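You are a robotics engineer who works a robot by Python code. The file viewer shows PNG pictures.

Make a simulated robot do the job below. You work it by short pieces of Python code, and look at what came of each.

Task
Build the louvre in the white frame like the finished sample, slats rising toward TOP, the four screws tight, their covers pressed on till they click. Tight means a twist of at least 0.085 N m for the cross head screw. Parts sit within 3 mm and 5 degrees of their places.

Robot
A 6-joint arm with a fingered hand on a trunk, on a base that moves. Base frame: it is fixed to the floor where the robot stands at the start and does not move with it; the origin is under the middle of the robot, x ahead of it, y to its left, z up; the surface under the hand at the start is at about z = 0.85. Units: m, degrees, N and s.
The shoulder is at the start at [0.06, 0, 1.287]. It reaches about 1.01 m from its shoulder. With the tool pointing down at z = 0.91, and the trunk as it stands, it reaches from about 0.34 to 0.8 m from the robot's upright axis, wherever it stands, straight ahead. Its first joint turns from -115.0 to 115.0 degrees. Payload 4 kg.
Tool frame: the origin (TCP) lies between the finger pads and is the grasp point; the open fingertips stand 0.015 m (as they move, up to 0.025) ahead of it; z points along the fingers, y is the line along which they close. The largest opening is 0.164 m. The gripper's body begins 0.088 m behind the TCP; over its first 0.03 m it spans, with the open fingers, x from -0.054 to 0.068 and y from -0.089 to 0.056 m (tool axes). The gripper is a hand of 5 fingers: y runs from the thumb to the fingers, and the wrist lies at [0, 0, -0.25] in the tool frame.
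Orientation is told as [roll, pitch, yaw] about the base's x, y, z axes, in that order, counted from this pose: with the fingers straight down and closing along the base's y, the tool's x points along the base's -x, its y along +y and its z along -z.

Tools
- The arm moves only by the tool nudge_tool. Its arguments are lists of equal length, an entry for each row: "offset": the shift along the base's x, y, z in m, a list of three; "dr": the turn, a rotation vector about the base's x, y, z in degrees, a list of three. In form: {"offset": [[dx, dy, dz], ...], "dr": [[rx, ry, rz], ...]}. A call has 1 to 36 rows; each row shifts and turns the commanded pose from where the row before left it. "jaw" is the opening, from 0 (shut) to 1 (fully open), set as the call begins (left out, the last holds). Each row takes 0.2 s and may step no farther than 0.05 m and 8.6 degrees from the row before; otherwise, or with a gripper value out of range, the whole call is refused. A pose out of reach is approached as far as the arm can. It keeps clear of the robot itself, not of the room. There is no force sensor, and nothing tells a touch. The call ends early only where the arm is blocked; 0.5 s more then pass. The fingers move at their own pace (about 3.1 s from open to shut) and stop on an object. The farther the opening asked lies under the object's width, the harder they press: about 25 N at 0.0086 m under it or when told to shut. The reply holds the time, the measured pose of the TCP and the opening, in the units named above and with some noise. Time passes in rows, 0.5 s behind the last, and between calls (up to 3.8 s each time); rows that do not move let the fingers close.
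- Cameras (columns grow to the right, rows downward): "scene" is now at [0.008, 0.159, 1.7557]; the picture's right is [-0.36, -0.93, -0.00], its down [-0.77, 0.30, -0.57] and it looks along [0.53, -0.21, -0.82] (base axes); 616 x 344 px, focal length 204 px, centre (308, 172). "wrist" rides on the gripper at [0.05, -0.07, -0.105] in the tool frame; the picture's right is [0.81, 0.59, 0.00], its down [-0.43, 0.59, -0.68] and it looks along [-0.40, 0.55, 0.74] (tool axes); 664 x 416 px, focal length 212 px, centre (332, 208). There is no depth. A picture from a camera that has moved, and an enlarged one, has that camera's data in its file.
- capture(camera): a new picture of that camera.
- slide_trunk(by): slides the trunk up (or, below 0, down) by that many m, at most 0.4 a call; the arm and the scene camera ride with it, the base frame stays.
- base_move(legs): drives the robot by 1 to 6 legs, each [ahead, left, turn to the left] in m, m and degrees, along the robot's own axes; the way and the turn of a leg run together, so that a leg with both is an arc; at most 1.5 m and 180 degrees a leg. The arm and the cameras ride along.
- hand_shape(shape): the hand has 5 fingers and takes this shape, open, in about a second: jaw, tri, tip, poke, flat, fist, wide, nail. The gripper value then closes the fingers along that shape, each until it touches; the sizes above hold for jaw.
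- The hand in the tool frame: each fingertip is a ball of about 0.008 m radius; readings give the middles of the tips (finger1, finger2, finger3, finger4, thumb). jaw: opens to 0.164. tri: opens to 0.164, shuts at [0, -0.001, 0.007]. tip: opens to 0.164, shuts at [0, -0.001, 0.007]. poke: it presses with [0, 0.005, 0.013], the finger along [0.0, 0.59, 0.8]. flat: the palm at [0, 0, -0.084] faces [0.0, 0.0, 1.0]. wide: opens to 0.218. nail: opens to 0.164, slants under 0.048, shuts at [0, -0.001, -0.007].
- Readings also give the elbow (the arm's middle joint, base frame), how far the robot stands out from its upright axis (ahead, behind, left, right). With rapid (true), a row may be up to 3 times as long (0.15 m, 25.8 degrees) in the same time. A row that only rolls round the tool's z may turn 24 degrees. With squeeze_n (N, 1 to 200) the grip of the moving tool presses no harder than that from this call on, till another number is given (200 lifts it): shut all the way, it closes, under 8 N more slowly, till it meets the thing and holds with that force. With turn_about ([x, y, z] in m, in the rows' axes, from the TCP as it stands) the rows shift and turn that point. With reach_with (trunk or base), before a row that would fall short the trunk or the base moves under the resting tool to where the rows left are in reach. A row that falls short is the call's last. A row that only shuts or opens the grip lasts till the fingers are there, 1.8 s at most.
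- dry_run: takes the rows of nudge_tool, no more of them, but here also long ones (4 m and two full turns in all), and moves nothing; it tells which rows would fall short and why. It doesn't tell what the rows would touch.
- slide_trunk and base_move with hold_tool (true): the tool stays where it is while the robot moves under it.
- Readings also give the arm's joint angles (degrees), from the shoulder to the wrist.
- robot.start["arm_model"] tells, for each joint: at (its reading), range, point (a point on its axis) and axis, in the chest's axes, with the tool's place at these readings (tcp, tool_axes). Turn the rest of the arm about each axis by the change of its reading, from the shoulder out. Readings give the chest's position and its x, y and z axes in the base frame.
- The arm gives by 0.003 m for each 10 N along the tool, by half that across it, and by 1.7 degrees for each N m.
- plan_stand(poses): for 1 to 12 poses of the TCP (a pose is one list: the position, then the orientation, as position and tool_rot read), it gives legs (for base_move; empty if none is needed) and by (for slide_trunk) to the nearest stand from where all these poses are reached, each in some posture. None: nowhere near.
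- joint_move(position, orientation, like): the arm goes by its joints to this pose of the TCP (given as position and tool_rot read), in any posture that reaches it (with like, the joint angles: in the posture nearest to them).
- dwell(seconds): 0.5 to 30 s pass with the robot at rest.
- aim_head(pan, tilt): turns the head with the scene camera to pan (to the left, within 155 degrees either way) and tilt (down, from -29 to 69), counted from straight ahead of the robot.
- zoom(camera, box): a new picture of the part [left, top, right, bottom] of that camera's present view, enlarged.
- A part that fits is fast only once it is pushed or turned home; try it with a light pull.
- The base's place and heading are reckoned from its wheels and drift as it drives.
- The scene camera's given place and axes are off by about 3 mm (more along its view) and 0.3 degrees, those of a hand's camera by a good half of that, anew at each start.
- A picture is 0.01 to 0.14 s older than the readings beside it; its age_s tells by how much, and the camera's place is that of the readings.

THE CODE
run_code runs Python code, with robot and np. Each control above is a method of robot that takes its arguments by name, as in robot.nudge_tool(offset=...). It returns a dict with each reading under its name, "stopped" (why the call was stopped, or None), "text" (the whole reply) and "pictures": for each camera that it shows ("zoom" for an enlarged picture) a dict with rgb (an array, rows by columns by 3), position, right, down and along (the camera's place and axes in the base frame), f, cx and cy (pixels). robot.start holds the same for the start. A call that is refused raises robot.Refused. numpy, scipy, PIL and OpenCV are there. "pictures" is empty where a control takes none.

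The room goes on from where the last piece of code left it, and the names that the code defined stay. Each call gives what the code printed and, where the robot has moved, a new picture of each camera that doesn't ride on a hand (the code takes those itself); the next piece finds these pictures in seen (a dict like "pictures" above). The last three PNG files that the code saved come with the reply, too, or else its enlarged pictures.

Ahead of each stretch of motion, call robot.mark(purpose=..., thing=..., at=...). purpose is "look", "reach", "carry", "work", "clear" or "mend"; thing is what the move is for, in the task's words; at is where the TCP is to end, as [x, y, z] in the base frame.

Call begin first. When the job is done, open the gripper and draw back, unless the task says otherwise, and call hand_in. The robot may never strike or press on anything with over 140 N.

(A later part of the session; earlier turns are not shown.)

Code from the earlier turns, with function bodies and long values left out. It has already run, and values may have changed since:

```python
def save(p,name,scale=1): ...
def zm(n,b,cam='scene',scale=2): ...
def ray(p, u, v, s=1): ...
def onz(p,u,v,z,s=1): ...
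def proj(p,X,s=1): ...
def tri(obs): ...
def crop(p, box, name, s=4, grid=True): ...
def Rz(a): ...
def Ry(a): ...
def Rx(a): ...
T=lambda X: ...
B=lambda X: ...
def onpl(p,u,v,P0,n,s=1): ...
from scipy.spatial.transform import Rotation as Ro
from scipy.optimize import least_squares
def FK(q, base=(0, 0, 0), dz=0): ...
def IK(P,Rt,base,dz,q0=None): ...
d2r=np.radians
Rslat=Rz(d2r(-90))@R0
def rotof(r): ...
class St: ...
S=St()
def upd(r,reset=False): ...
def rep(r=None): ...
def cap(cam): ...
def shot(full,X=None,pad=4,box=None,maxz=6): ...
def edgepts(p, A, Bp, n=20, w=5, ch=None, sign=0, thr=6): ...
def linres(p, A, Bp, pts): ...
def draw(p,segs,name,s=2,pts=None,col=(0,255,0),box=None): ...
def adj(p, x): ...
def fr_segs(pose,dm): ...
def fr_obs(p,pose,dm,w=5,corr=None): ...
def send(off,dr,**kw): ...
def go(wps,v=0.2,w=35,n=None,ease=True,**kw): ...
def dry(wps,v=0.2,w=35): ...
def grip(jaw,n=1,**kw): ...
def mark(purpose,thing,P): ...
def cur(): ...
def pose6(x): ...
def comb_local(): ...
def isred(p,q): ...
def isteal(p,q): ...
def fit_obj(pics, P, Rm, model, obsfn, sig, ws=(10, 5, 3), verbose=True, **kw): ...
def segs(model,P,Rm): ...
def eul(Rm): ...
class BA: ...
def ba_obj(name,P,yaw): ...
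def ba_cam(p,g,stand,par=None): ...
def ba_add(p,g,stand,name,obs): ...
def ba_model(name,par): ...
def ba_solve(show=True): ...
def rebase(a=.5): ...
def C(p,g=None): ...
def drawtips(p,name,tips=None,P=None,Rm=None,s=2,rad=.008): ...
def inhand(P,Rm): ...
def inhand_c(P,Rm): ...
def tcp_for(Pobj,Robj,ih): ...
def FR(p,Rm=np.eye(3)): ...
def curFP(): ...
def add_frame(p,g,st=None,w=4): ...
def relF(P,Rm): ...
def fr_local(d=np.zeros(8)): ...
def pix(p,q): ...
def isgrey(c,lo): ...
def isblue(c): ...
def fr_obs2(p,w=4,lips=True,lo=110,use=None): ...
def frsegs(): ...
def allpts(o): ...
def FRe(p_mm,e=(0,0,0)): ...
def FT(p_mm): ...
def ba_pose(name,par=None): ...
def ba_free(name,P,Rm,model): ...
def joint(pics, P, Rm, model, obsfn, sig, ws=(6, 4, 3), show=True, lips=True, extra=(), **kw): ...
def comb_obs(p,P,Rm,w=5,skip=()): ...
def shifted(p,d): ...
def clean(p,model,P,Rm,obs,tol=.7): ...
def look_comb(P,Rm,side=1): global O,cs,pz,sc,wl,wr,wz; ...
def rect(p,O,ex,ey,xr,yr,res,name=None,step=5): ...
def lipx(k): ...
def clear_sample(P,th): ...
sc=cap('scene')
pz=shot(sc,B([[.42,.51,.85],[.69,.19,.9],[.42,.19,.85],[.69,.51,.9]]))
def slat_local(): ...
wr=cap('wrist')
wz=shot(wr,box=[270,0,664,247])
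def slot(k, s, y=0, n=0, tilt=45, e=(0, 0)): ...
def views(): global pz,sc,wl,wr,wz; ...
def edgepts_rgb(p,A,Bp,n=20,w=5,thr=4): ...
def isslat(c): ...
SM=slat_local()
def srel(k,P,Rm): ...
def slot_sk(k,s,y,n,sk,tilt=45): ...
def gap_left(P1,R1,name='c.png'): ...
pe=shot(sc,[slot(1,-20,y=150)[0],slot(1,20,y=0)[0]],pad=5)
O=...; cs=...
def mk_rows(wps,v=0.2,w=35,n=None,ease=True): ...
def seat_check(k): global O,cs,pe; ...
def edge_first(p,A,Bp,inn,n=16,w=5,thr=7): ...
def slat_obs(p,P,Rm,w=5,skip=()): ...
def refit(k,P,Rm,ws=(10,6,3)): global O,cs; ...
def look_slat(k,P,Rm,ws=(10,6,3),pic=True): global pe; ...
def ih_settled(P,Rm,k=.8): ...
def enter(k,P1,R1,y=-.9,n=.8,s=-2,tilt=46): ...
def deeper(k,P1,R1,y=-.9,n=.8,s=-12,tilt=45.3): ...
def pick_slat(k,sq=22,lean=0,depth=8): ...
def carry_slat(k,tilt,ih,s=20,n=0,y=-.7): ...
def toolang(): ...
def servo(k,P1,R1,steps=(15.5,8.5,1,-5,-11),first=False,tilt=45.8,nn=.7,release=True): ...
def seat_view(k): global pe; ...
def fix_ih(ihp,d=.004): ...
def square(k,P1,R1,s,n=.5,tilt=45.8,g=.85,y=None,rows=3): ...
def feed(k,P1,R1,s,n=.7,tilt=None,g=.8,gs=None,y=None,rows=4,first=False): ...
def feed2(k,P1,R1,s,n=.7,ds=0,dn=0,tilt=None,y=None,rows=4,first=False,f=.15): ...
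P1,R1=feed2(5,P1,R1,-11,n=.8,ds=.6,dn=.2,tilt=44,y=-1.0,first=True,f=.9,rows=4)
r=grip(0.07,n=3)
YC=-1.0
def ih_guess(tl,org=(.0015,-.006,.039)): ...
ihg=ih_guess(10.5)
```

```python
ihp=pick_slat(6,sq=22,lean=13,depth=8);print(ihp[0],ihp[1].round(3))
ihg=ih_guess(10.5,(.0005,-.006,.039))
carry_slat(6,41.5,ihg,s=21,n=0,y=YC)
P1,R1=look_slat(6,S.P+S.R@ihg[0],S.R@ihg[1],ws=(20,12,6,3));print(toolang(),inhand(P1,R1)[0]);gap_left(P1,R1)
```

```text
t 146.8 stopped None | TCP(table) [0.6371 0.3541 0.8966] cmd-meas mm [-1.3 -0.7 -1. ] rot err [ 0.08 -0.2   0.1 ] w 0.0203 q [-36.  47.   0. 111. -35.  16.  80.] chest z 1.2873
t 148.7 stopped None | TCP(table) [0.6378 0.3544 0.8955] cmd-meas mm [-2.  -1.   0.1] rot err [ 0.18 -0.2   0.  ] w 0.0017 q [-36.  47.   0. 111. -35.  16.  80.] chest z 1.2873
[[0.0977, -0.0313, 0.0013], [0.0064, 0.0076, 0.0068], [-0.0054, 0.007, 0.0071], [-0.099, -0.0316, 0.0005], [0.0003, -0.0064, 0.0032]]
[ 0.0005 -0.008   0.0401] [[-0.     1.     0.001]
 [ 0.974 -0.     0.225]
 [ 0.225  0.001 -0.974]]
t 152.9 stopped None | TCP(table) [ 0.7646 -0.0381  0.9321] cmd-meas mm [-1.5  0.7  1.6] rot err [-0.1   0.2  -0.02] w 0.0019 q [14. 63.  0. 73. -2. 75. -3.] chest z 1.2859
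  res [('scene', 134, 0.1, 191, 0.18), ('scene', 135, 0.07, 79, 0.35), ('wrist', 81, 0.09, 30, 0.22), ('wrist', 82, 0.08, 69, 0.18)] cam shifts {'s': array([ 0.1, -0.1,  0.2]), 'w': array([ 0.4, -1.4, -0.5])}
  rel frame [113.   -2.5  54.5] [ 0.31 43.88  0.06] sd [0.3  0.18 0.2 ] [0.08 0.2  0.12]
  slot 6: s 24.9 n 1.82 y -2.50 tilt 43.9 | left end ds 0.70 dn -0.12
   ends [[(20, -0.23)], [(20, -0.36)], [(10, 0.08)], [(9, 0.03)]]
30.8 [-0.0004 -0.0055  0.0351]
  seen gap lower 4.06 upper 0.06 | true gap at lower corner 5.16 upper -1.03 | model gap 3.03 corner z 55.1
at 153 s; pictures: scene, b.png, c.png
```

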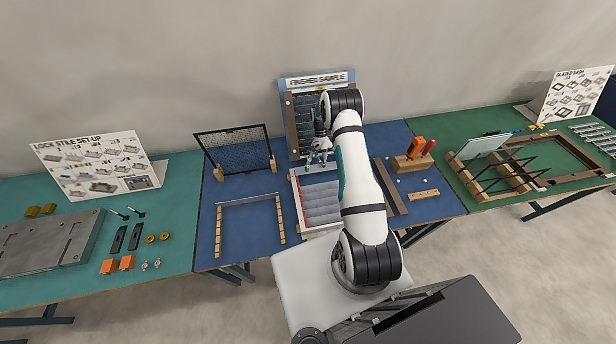

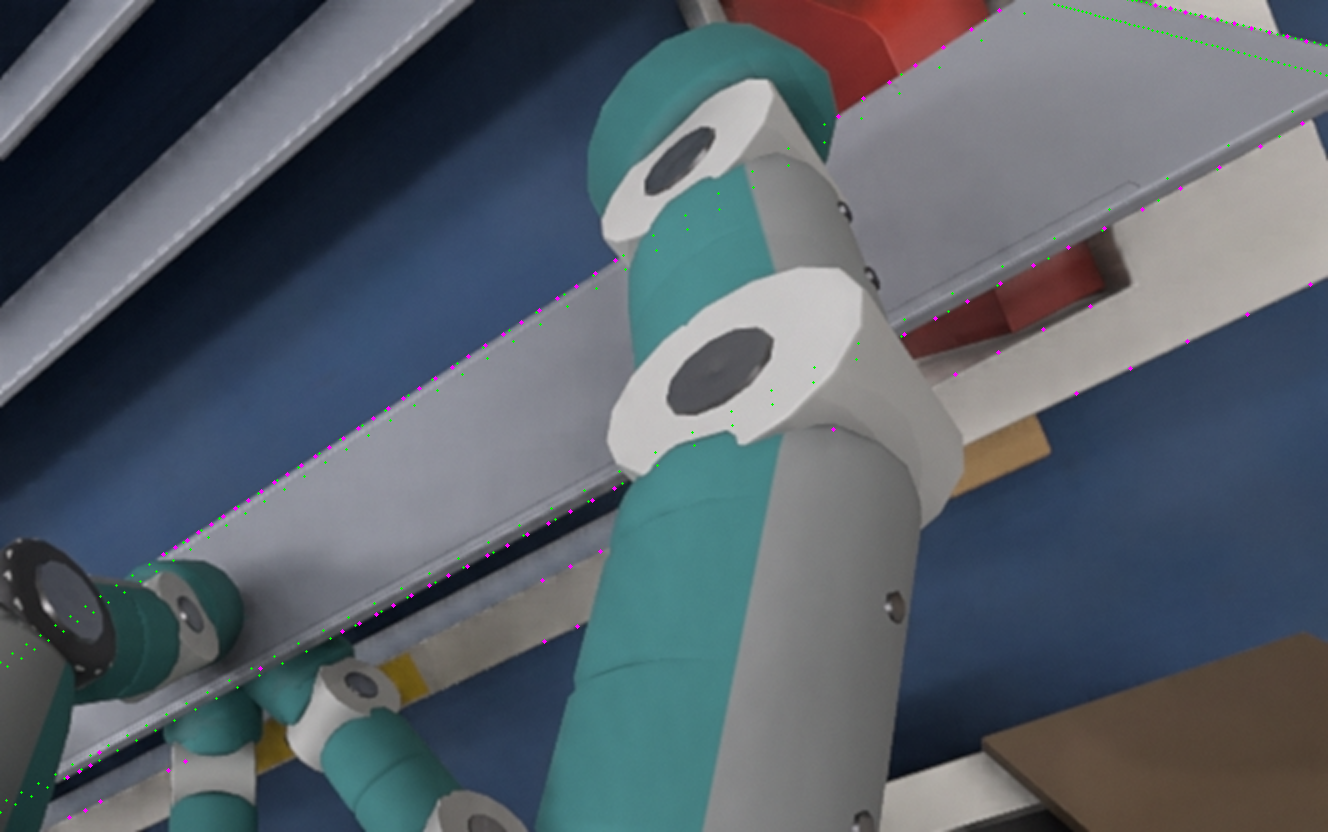

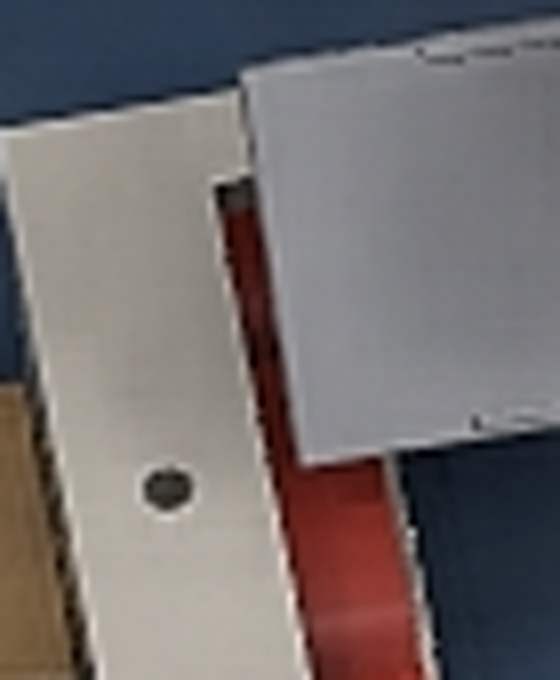

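```python
mark('carry','slat 6 into its slots',tcp_for(*slot(6,-10,y=YC,n=.7,tilt=44.5),inhand(P1,R1))[0])
P1,R1=feed2(6,P1,R1,15.5,n=.5,tilt=44.5,first=True,f=.35)
s0,n0,y0,t0,ds,dn=S.sr
if abs(y0-YC)<.7 and abs(ds)<2.5:
    P1,R1=feed2(6,P1,R1,8,n=.5,ds=ds*.3,dn=dn*.2,f=.3)
```

```text
t 154.2 stopped None | TCP(table) [ 0.7589 -0.036   0.9262] cmd-meas mm [-2.6 -0.2  0.4] rot err [-0.32  0.32  0.14] w 0.0019 q [14. 63.  0. 74. -2. 74. -3.] chest z 1.2859
  res [('scene', 135, 0.13, 202, 0.21), ('scene', 136, 0.11, 99, 0.42), ('wrist', 85, 0.09, 27, 0.2), ('wrist', 79, 0.1, 70, 0.16)] cam shifts {'s': array([ 0.1, -0. ,  0.1]), 'w': array([0.7, 0.2, 1.2])}
  rel frame [106.1  -0.6  47.6] [ 0.44 44.38  0.19] sd [0.32 0.17 0.18] [0.08 0.19 0.13]
  slot 6: s 15.1 n 1.89 y -0.64 tilt 44.4 | left end ds 0.78 dn -0.36
   ends [[(20, -0.09)], [(20, -0.46)], [(10, 0.06)], [(9, 0.03)]]
  seen gap lower 1.55 upper 2.36 | true gap at lower corner 1.20 upper 0.71 | model gap 1.11 corner z 48.4
31.3
t 155.4 stopped None | TCP(table) [ 0.7523 -0.0363  0.9224] cmd-meas mm [-2.  -0.   0.1] rot err [-0.05  0.12  0.21] w 0.0019 q [14. 63.  0. 75. -2. 73. -2.] chest z 1.2859
  res [('scene', 136, 0.14, 207, 0.18), ('scene', 135, 0.13, 102, 0.27), ('wrist', 79, 0.07, 34, 0.35), ('wrist', 81, 0.08, 76, 0.15)] cam shifts {'s': array([ 0.1, -0.1,  0.1]), 'w': array([0. , 0.6, 0.4])}
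  rel frame [99.4 -1.6 43.9] [-0.42 44.6  -0.43] sd [0.31 0.17 0.16] [0.08 0.19 0.13]
  slot 6: s 7.7 n -0.27 y -1.58 tilt 44.6 | left end ds -0.30 dn 0.78
   ends [[(20, -0.12)], [(20, -0.25)], [(9, 0.11)], [(10, 0.07)]]
  seen gap lower 2.09 upper 3.00 | true gap at lower corner 2.30 upper 1.76 | model gap 1.98 corner z 43.1
31.5
at 155 s; pictures: scene, b.png, c.png
```

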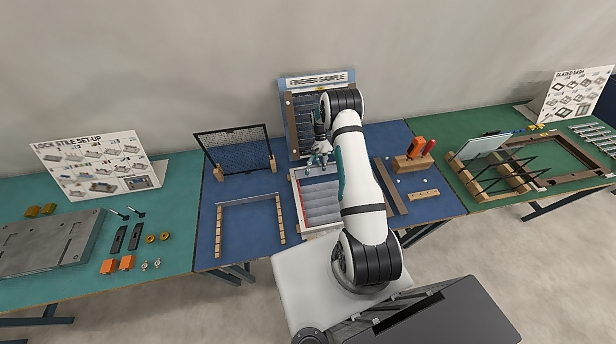

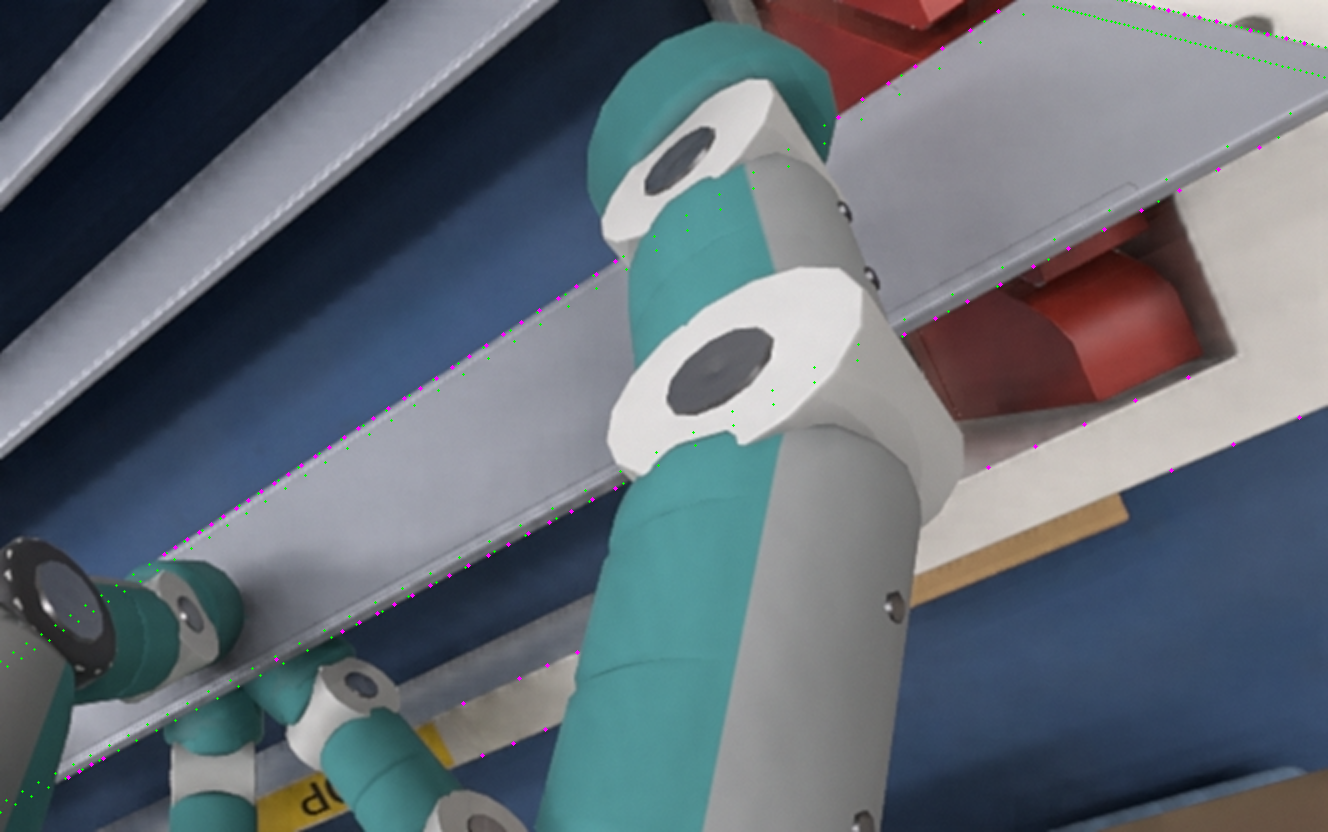

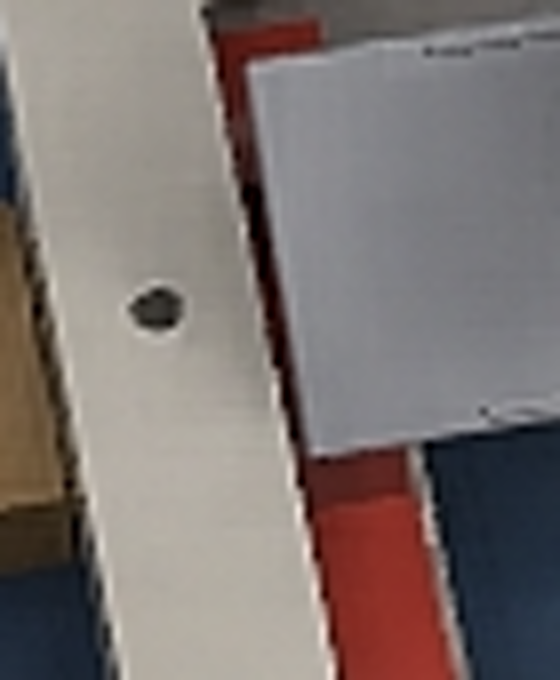

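```python
P1,R1=feed2(6,P1,R1,-2,n=.6,ds=-.2,dn=.35,y=-1.25,f=.3)
```

```text
t 156.4 stopped None | TCP(table) [ 0.7461 -0.0369  0.914 ] cmd-meas mm [-2.1  0.9  1. ] rot err [0.1  0.12 0.1 ] w 0.0019 q [14. 63.  0. 76. -3. 72. -2.] chest z 1.2859
  res [('scene', 125, 0.17, 220, 0.26), ('scene', 127, 0.16, 115, 0.46), ('wrist', 78, 0.11, 33, 0.35), ('wrist', 77, 0.1, 83, 0.17)] cam shifts {'s': array([ 0.1, -0.1,  0. ]), 'w': array([ 0.7, -0.5,  0.2])}
  rel frame [93.2 -2.5 36.3] [-0.75 43.97  0.22] sd [0.32 0.19 0.17] [0.09 0.19 0.14]
  slot 6: s -2.0 n 0.76 y -2.49 tilt 44.0 | left end ds -2.31 dn -0.35
   ends [[(16, -0.23)], [(17, -0.56)], [(9, 0.17)], [(8, 0.1)]]
  seen gap lower 3.54 upper 2.96 | true gap at lower corner 3.85 upper 1.40 | model gap 2.73 corner z 34.9
31.5
at 156 s; pictures: scene, b.png, c.png
```

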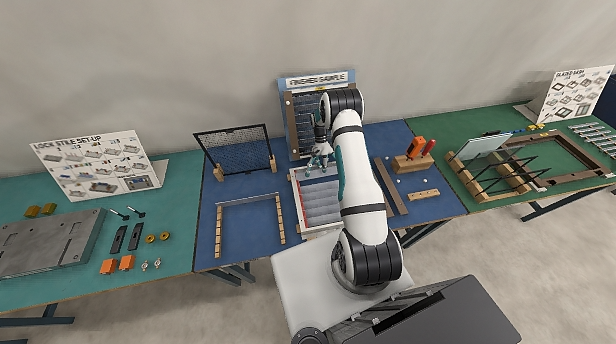

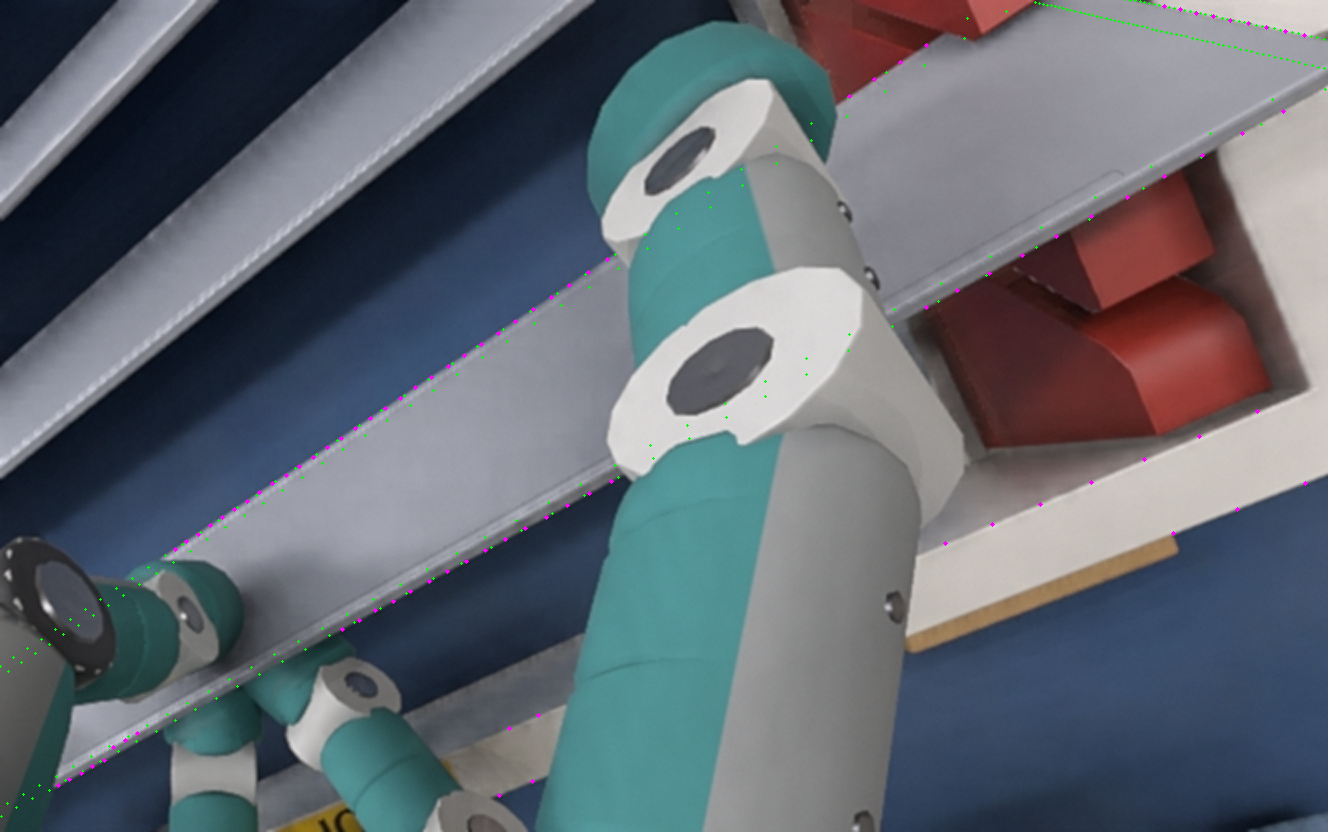

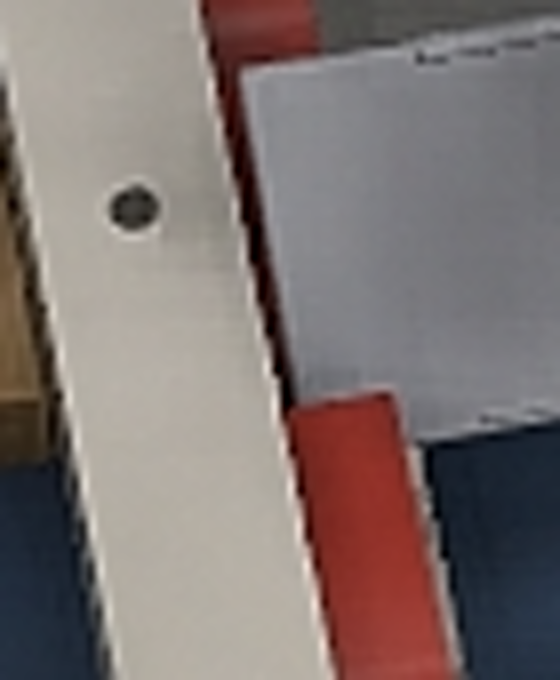

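```python
P1,R1=feed2(6,P1,R1,-10.5,n=.6,ds=-1.3,dn=.1,y=-1.7,f=.2)
```

```text
t 157.4 stopped None | TCP(table) [ 0.7388 -0.0361  0.9102] cmd-meas mm [-0.8  0.7 -1. ] rot err [ 0.24  0.12 -0.21] w 0.0021 q [14. 63.  0. 78. -2. 70. -2.] chest z 1.2859
  res [('scene', 123, 0.12, 215, 0.23), ('scene', 124, 0.12, 121, 0.29), ('wrist', 79, 0.06, 37, 0.23), ('wrist', 81, 0.1, 96, 0.25)] cam shifts {'s': array([ 0.2, -0.1, -0. ]), 'w': array([ 1.1, -0.1,  0.7])}
  rel frame [88.  -1.2 30.4] [-0.72 40.44  0.04] sd [0.31 0.18 0.17] [0.08 0.17 0.13]
  slot 6: s -9.8 n 1.26 y -1.18 tilt 40.4 | left end ds -1.90 dn 0.08
   ends [[(12, 0.05)], [(13, -0.23)], [(12, 0.02)], [(12, -0.01)]]
  seen gap lower 3.64 upper 1.10 | true gap at lower corner 6.21 upper -1.29 | model gap 1.46 corner z 29.0
31.5
at 157 s; pictures: scene, b.png, c.png
```

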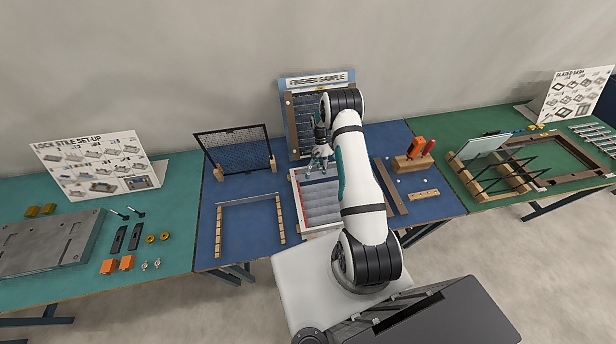

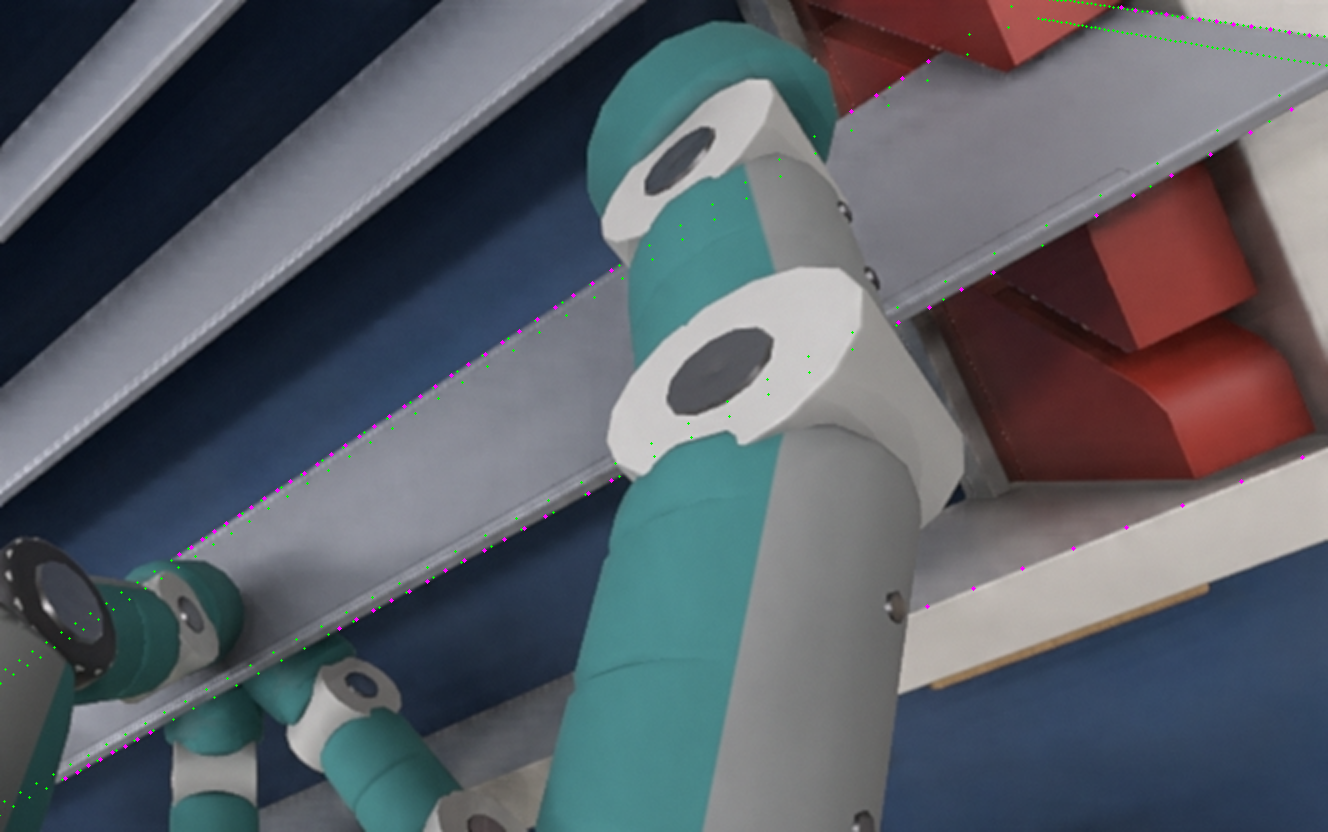

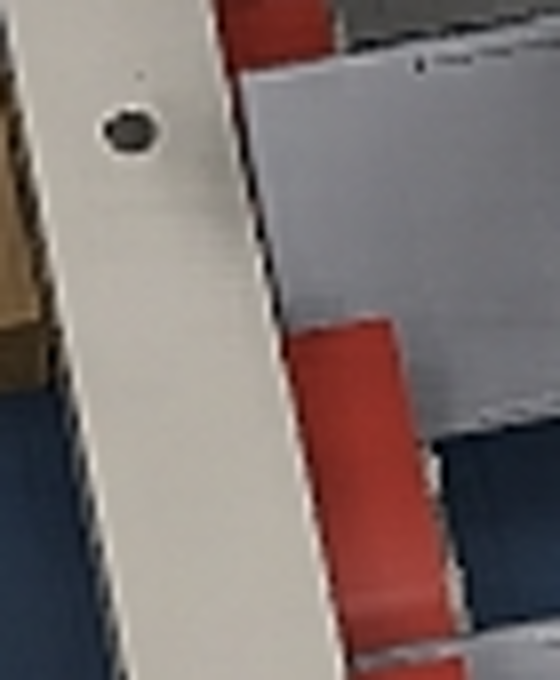

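```python
mark('clear','slat 6 in its slots',cur()[0]);r=grip(0.07,n=3);print(r['fingertips']);seat_view(6)
```

```text
t 159.3 stopped None | TCP(table) [ 0.7392 -0.0361  0.9084] cmd-meas mm [-1.2  0.7  0.8] rot err [ 0.34 -0.08 -0.11] w 0.0111 q [14. 63.  0. 78. -2. 70. -2.] chest z 1.2859
[[0.1118, -0.037, -0.0102], [0.0083, 0.0109, 0.0061], [-0.0078, 0.0121, 0.0077], [-0.1118, -0.0358, -0.0098], [-0.0005, -0.0134, 0.0069]]
at 159 s; pictures: scene, a.png, b.png
```

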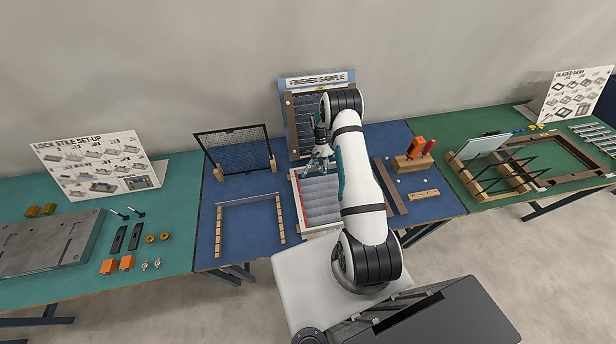

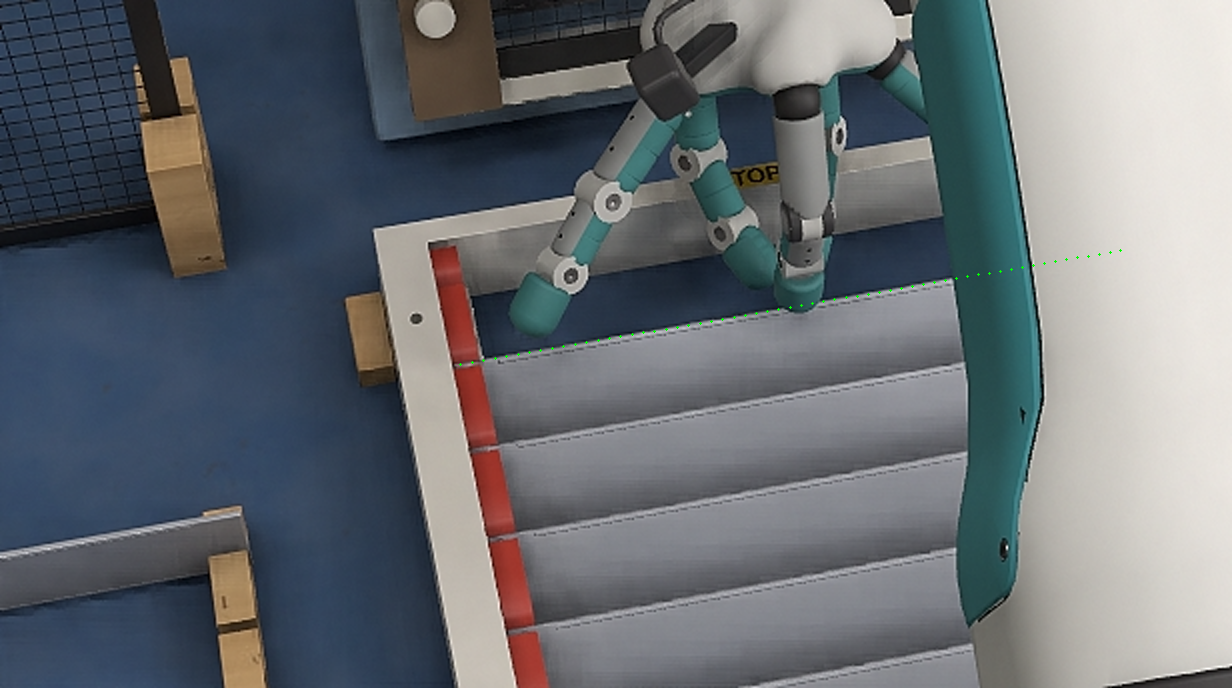

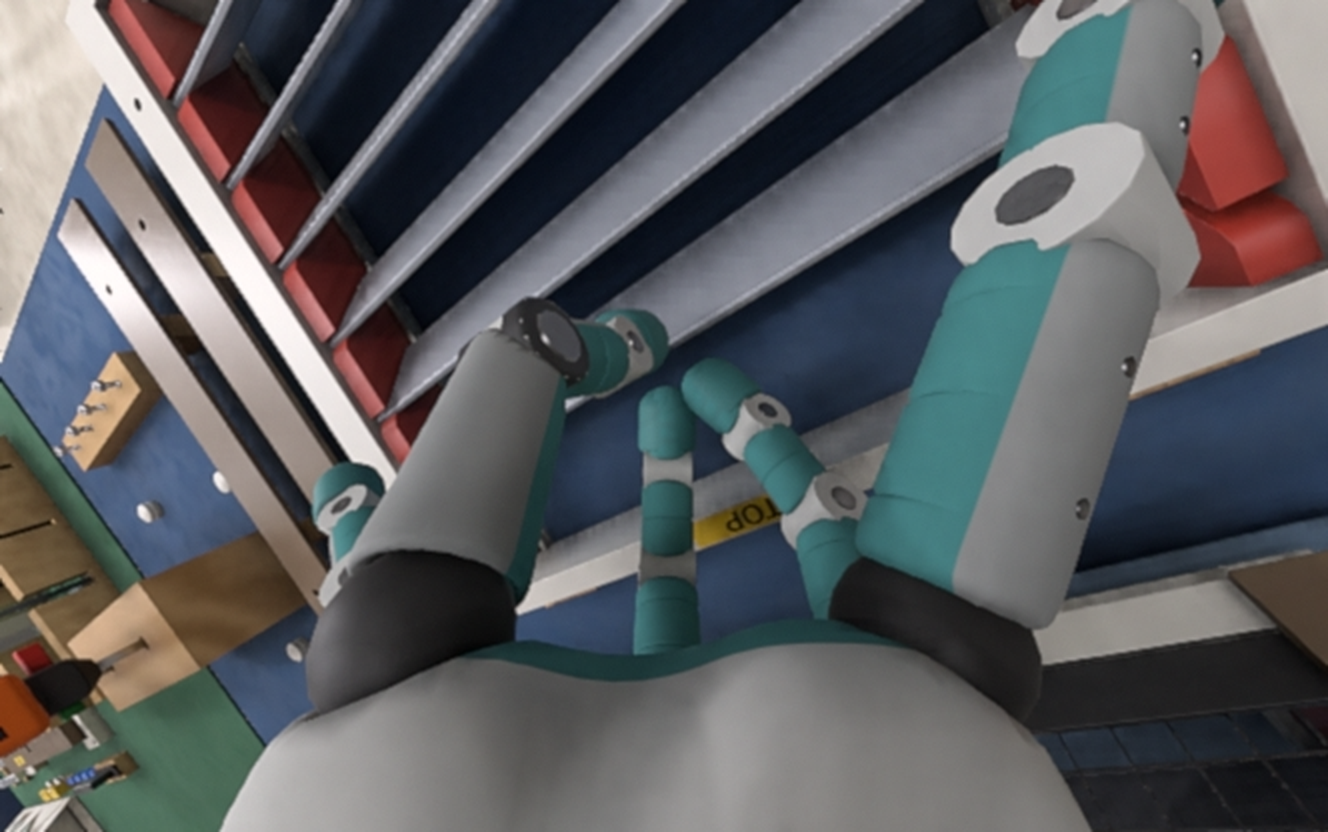

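```python
A4=dict(wr=wr,sc=sc,wz=shot(wr,box=[0,40,260,203]),wz2=shot(wr,box=[0,220,260,383]))
YC=-1.25
ihp=pick_slat(7,sq=22,lean=14,depth=5.5)
ihg=ih_guess(13,(-.0004,-.0062,.0395))
tg=tcp_for(*slot(7,15.5,y=YC,n=-5.5,tilt=33.5),ihg);b=-tg[1][:,2];th=np.degrees(np.arctan2(b[0],b[2]));print(tg[0],th,clear_sample(tg[0],th))
mark('carry','slat 7 into its slots',tg[0]);p0,r0=cur()
m1=p0+[0,0,.03];m2=p0+[.15*(tg[0][0]-p0[0]),-.04,.066];m3=np.array([p0[0]+.72*(tg[0][0]-p0[0]),.05,.964])
go([(m1,r0),(m2,Ry(d2r(4))@r0),(m3,Ry(d2r(26))@r0),tg],v=.18,w=35)
P1,R1=look_slat(7,S.P+S.R@ihg[0],S.R@ihg[1],ws=(20,12,6,3));print(toolang(),inhand(P1,R1)[0],S.r['fingertips']);gap_left(P1,R1)
```

```text
t 163.3 stopped None | TCP(table) [0.6743 0.3532 0.8985] cmd-meas mm [-2.1 -0.  -0.4] rot err [-0.01  0.    0.1 ] w 0.0189 q [-34.  48.   0. 107. -34.  17.  76.] chest z 1.2869
t 165.0 stopped None | TCP(table) [0.6726 0.3529 0.8988] cmd-meas mm [-0.4  0.3 -0.7] rot err [ 0.09 -0.1   0.1 ] w 0.0009 q [-34.  48.   0. 107. -34.  17.  76.] chest z 1.2869
[[0.1, -0.0337, -0.0011], [0.0064, 0.0067, 0.0071], [-0.0058, 0.0058, 0.0074], [-0.0997, -0.0323, -0.0008], [-0.0001, -0.0061, 0.0049]]
[ 0.7915 -0.0369  0.9382] 20.49960203255335 [43. 19. 18. 22. 44.]
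t 169.3 stopped None | TCP(table) [ 0.7926 -0.0379  0.9376] cmd-meas mm [-1.   1.   0.6] rot err [0.   0.3  0.08] w 0.0022 q [14. 58.  0. 79. -2. 64. -3.] chest z 1.2867
  res [('scene', 142, 0.09, 190, 0.28), ('scene', 144, 0.23, 51, 0.36), ('wrist', 71, 0.12, 8, 0.6), ('wrist', 70, 0.12, 42, 0.14)] cam shifts {'s': array([ 0.2, -0.1, -0.3]), 'w': array([-3.2, -2.3,  2.9])}
  rel frame [141.9  -0.7  58. ] [-0.53 25.61  0.88] sd [0.66 0.23 0.36] [0.14 0.33 0.22]
  slot 7: s 18.2 n -9.75 y -0.70 tilt 25.6 | left end ds -2.88 dn -1.15
   ends [[(20, -0.02)], [(20, -0.16)], [], []]
20.2 [ 0.0011 -0.0103  0.0351] [[0.0888, -0.0295, 0.0051], [0.0064, 0.0067, 0.0071], [-0.0044, 0.0071, 0.0064], [-0.0899, -0.0284, 0.005], [-0.0001, -0.0061, 0.0049]]
  seen gap lower 1.88 upper 2.08 | true gap at lower corner 0.62 upper -0.76 | model gap 1.15 corner z 56.8
at 169 s; pictures: scene, b.png, c.png
```

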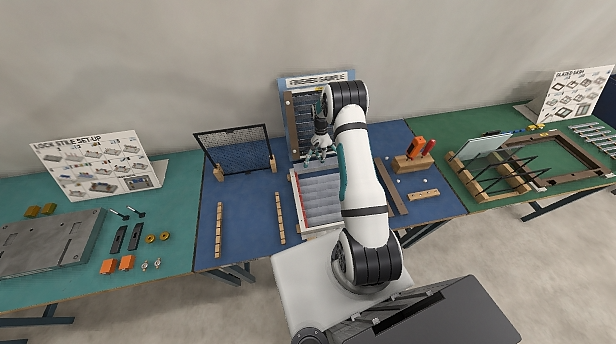

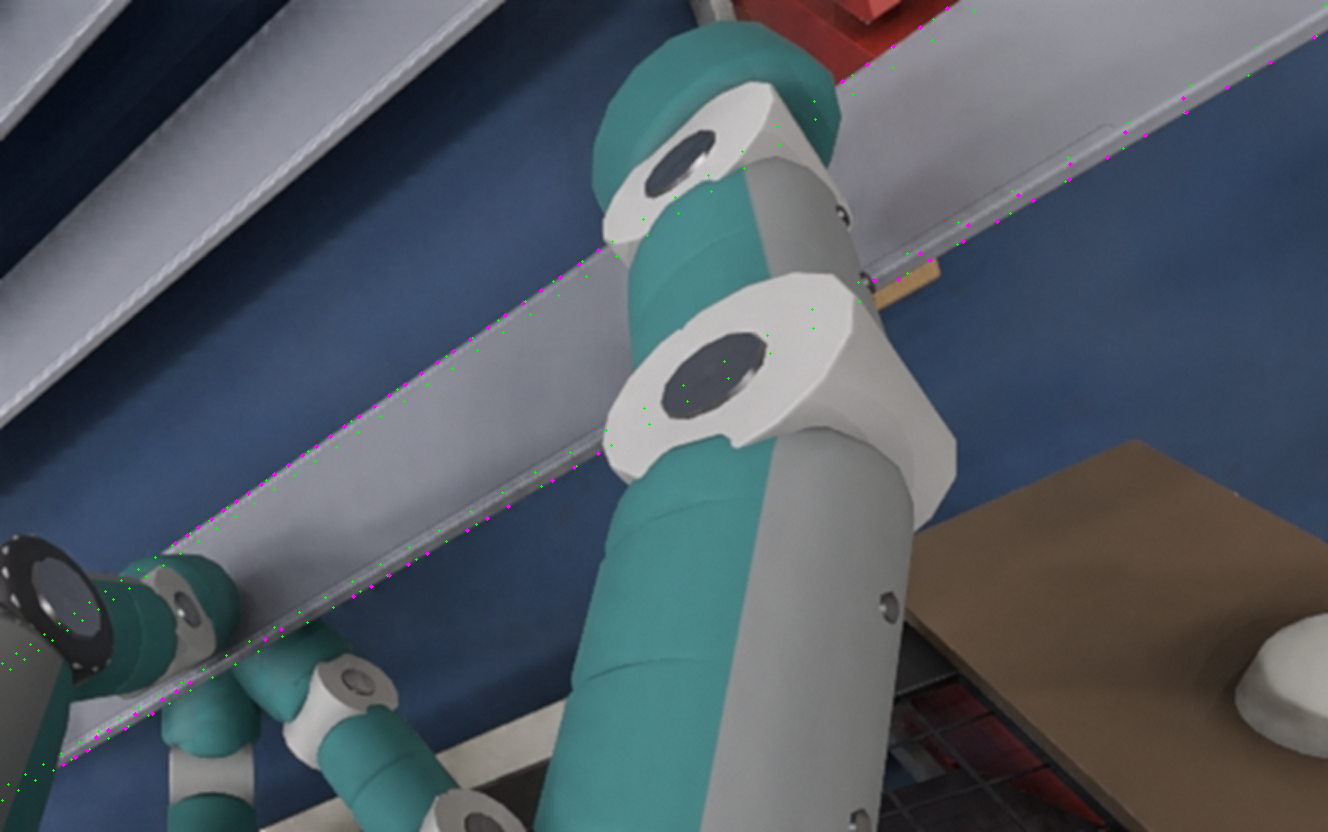

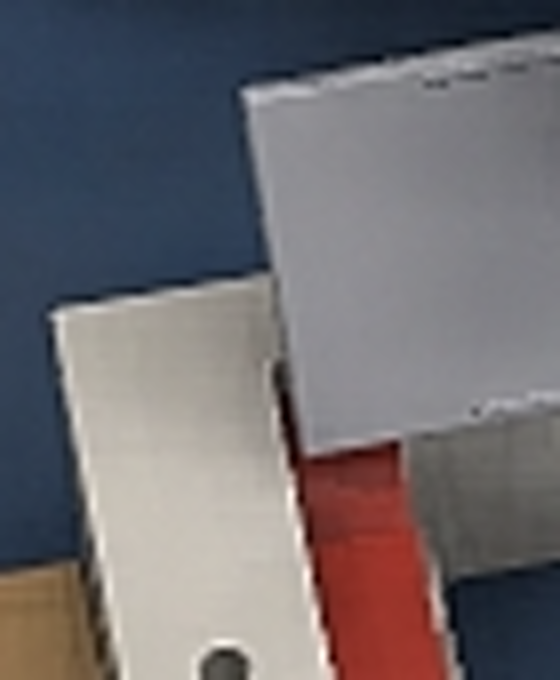

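```python
def joint7(pics,P,Rm,ws=(6,4,3),wf=False,sig=[.005,.005,.005,.03,.15,.03]):
    model=SM;gs=['s','w'];sg=np.r_[sig,[.0004]*3,[.0006]*3,[.0007]*3,[.002]*3]
    PF,RF=ba_pose('frame');MF=fr_local(BA.par['fdim']);base=[ba_cam(p,None,S.stand) for p,g in pics]
    def un(x):
        y=x*sg;y=y.copy();y[12:15]+=[.0005,-.0002,.0005]
        return P+Rm@y[:3],Rm@Ro.from_rotvec(y[3:6]).as_matrix(),[adj(b,y[6+6*gs.index(g):12+6*gs.index(g)]) for b,(p,g) in zip(base,pics)]
    x=np.zeros(len(sg));pin=S.P+S.R@np.array([0,.0003,.006])
    for w in ws:
        P_,R_,cs=un(x);O=[(slat_obs(c,P_,R_,w=w),fr_obs2(c,w=min(w,4)) if c['cam']=='scene' or wf else []) for c in cs]
        def parts(x):
            P_,R_,cs=un(x)
            return [(np.concatenate([np.zeros(1)]+[linres(c,P_+R_@model[j][1],P_+R_@model[j][2],q) for j,q in o]),np.concatenate([np.zeros(1)]+[linres(c,PF+RF@MF[j][1],PF+RF@MF[j][2],q) for j,q in of])) for c,(o,of) in zip(cs,O)]
        def res(x):
            P_,R_,_=un(x)
            r=np.concatenate([np.r_[a,b] for a,b in parts(x)])/(.6 if w<6 else 1.5); return np.r_[np.sign(r)*np.sqrt(np.log1p(r*r))*.6,x,(pin-P_)@R_[:,0]/.0006]
        o=least_squares(res,x,max_nfev=30);x=o.x
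    P_,R_,cs=un(x)
    print('  res',[(c['cam'],len(a),round(float(np.median(abs(a))),2),len(b),round(float(np.median(abs(b))),2)) for c,(a,b) in zip(cs,parts(x))],'shifts',((x*sg)[6:]*1000).round(1),'pinch off',round((pin-P_)@R_[:,0]*1000,2),'h',round((pin-P_)@R_[:,2]*1000,1))
    return P_,R_,cs,O
def look7(P,Rm,ws=(10,6,3),new=True,wf=False):
    global pe,cs,O
    if new: views();pe=shot(sc,[P+Rm@np.array([0,.15,0]),P+Rm@np.array([0,0,.04])],pad=5)
    P1,R1,cs,O=joint7([(pz,'s'),(pe,'s'),(wz,'w'),(wr,'w')],P,Rm,ws,wf)
    S.sr=srel(7,P1,R1);print('  rel frame',*relF(P1,R1),'tool',toolang());draw(cs[3],segs(SM,P1,R1)+frsegs_(),'b.png',pts=allpts(O[3]));draw(cs[1],segs(SM,P1,R1)+frsegs_(),'a.png',pts=allpts(O[1]))
    return P1,R1
def frsegs_():
    PF,RF=ba_pose('frame');return [(PF+RF@a,PF+RF@b) for n,a,b in fr_local(BA.par['fdim'])[:8]]
P1,R1=look7(S.P+S.R@ihg[0],S.R@ihg[1],ws=(25,14,8,4,3),new=False);gap_left(P1,R1)
```

```text
res [('scene', 141, 0.16, 110, 0.07), ('scene', 141, 0.39, 16, 0.06), ('wrist', 70, 0.09, 1, 0.0), ('wrist', 73, 0.15, 1, 0.0)] shifts [ 0.1 -0.  -0.2 -0.   0.1  0.1  0.2 -0.6  1.  -1.6  0.5 -0.9] pinch off 0.34 h 33.8
  slot 7: s 16.5 n -2.87 y -0.85 tilt 28.2 | left end ds -2.97 dn -1.05
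  rel frame [145.6  -0.9  52. ] [-0.6  28.21  0.83] tool 20.2
  seen gap lower 1.90 upper 2.10 | true gap at lower corner 0.98 upper -0.34 | model gap 1.57 corner z 50.6
at 169 s; pictures: b.png, a.png, c.png
```

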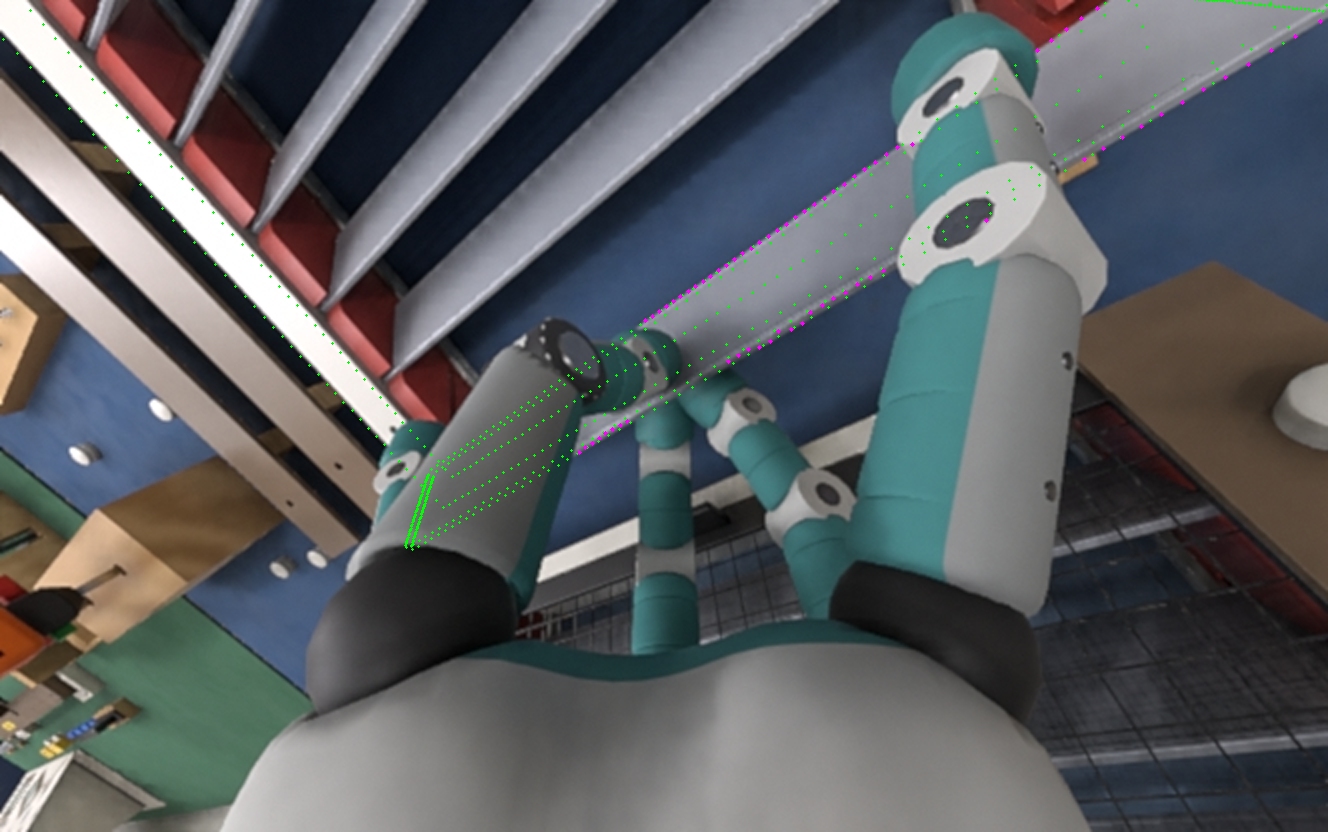

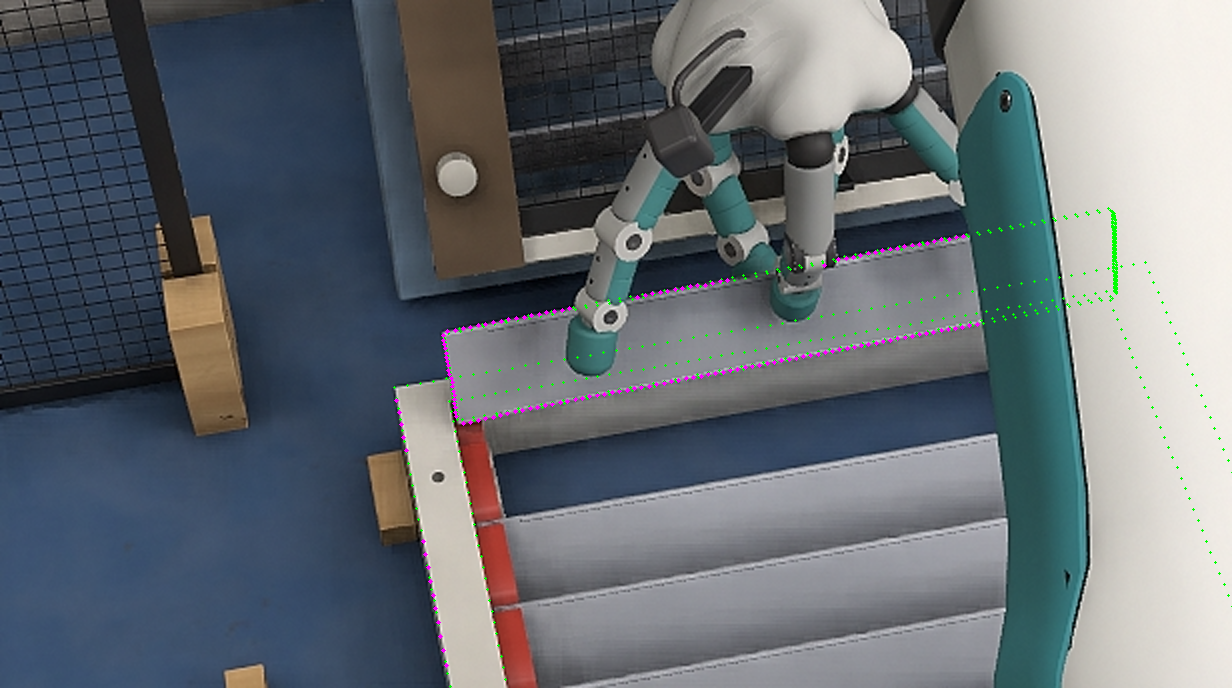

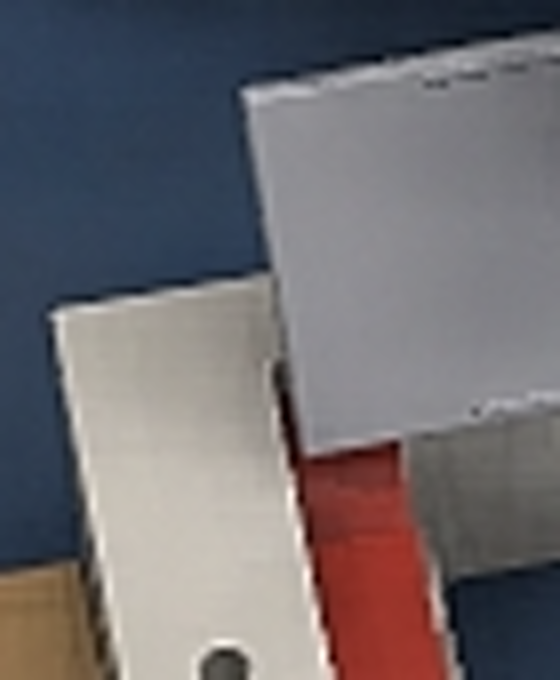

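```python
for c,(o,of) in zip(cs,O):
    print(c['cam'],[(SM[j][0],len(q),linres(c,P1+R1@SM[j][1],P1+R1@SM[j][2],q)[[0,len(q)//4,len(q)//2,3*len(q)//4,-1]].round(2)) for j,q in o])
print(inhand(P1,R1))
```

```text
scene [('bot-1', 71, array([ 0.13,  0.12,  0.11,  0.12, -0.3 ])), ('top1', 49, array([-0.46, -0.21, -0.5 , -0.17, -0.3 ])), ('end11', 20, array([ 0.22,  0.49, -0.13, -0.06, -0.13]))]
scene [('bot-1', 71, array([ 0.23,  0.38,  0.25,  0.66, -0.54])), ('top1', 49, array([-0.74, -0.5 , -0.65, -0.35, -0.35])), ('end11', 20, array([-0.22,  0.43, -0.12, -0.22, -0.14]))]
wrist [('bot-1', 36, array([-0.07, -0.09,  0.06, -0.05, -0.5 ])), ('top1', 33, array([0.  , 0.15, 0.1 , 0.12, 0.05]))]
wrist [('bot-1', 36, array([-0.15, -0.12, -0.09, -0.13, -0.4 ])), ('top1', 36, array([-0.11, -2.16, -2.6 ,  0.1 ,  0.01]))]
(array([ 0.0009, -0.0048,  0.0395]), array([[ 0.0139,  0.9997,  0.018 ],
       [ 0.9901, -0.0163,  0.1392],
       [ 0.1394,  0.0159, -0.9901]]))
at 169 s; pictures: none, as the robot has not moved
```

```python
def feed7(P1,R1,wl,rows=4,first=False,**kw):
    ih=ih_settled(P1,R1) if first else inhand_c(P1,R1)
    w=[tcp_for(*slot(7,s,y=y,n=n,tilt=tl,e=(np.degrees(ds/146.8),-np.degrees(dn/146.8))),ih) for s,n,y,tl,ds,dn in wl]
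    b=-w[-1][1][:,2];th=np.degrees(np.arctan2(b[0],b[2]));print('clear',th.round(1),clear_sample(w[-1][0],th))
    go(w,n=rows,**kw)
    P1,R1=look7(S.cP+S.cR@ih[0],S.cR@ih[1]);gap_left(P1,R1);return P1,R1
P1,R1=feed7(P1,R1,[(13,-2.6,-1.2,29.5,-.3,0),(5.5,-.8,-1.2,31.5,0,0)],first=True)
```

```text
clear 23.8 [42. 15. 12. 14. 28.]
t 170.4 stopped None | TCP(table) [ 0.7883 -0.038   0.9269] cmd-meas mm [-1.1 -0.6  0.6] rot err [-0.03  0.2   0.04] w 0.0025 q [15. 61.  0. 75. -1. 67. -3.] chest z 1.2867
  res [('scene', 141, 0.06, 106, 0.07), ('scene', 144, 0.13, 22, 0.09), ('wrist', 80, 0.1, 1, 0.0), ('wrist', 73, 0.13, 1, 0.0)] shifts [ 0.   0.   0.1 -0.   0.1 -0.  -0.1  0.1 -0.2  0.4 -0.2  0.2] pinch off -0.05 h 33.8
  slot 7: s 5.7 n 1.00 y -1.42 tilt 29.6 | left end ds -0.00 dn -1.00
  rel frame [140.6  -1.4  41.6] [ 0.32 29.56  0.43] tool 23.6
  seen gap lower 2.37 upper 2.77 | true gap at lower corner 2.29 upper 0.31 | model gap 2.08 corner z 42.3
at 170 s; pictures: scene, b.png, a.png, c.png
```

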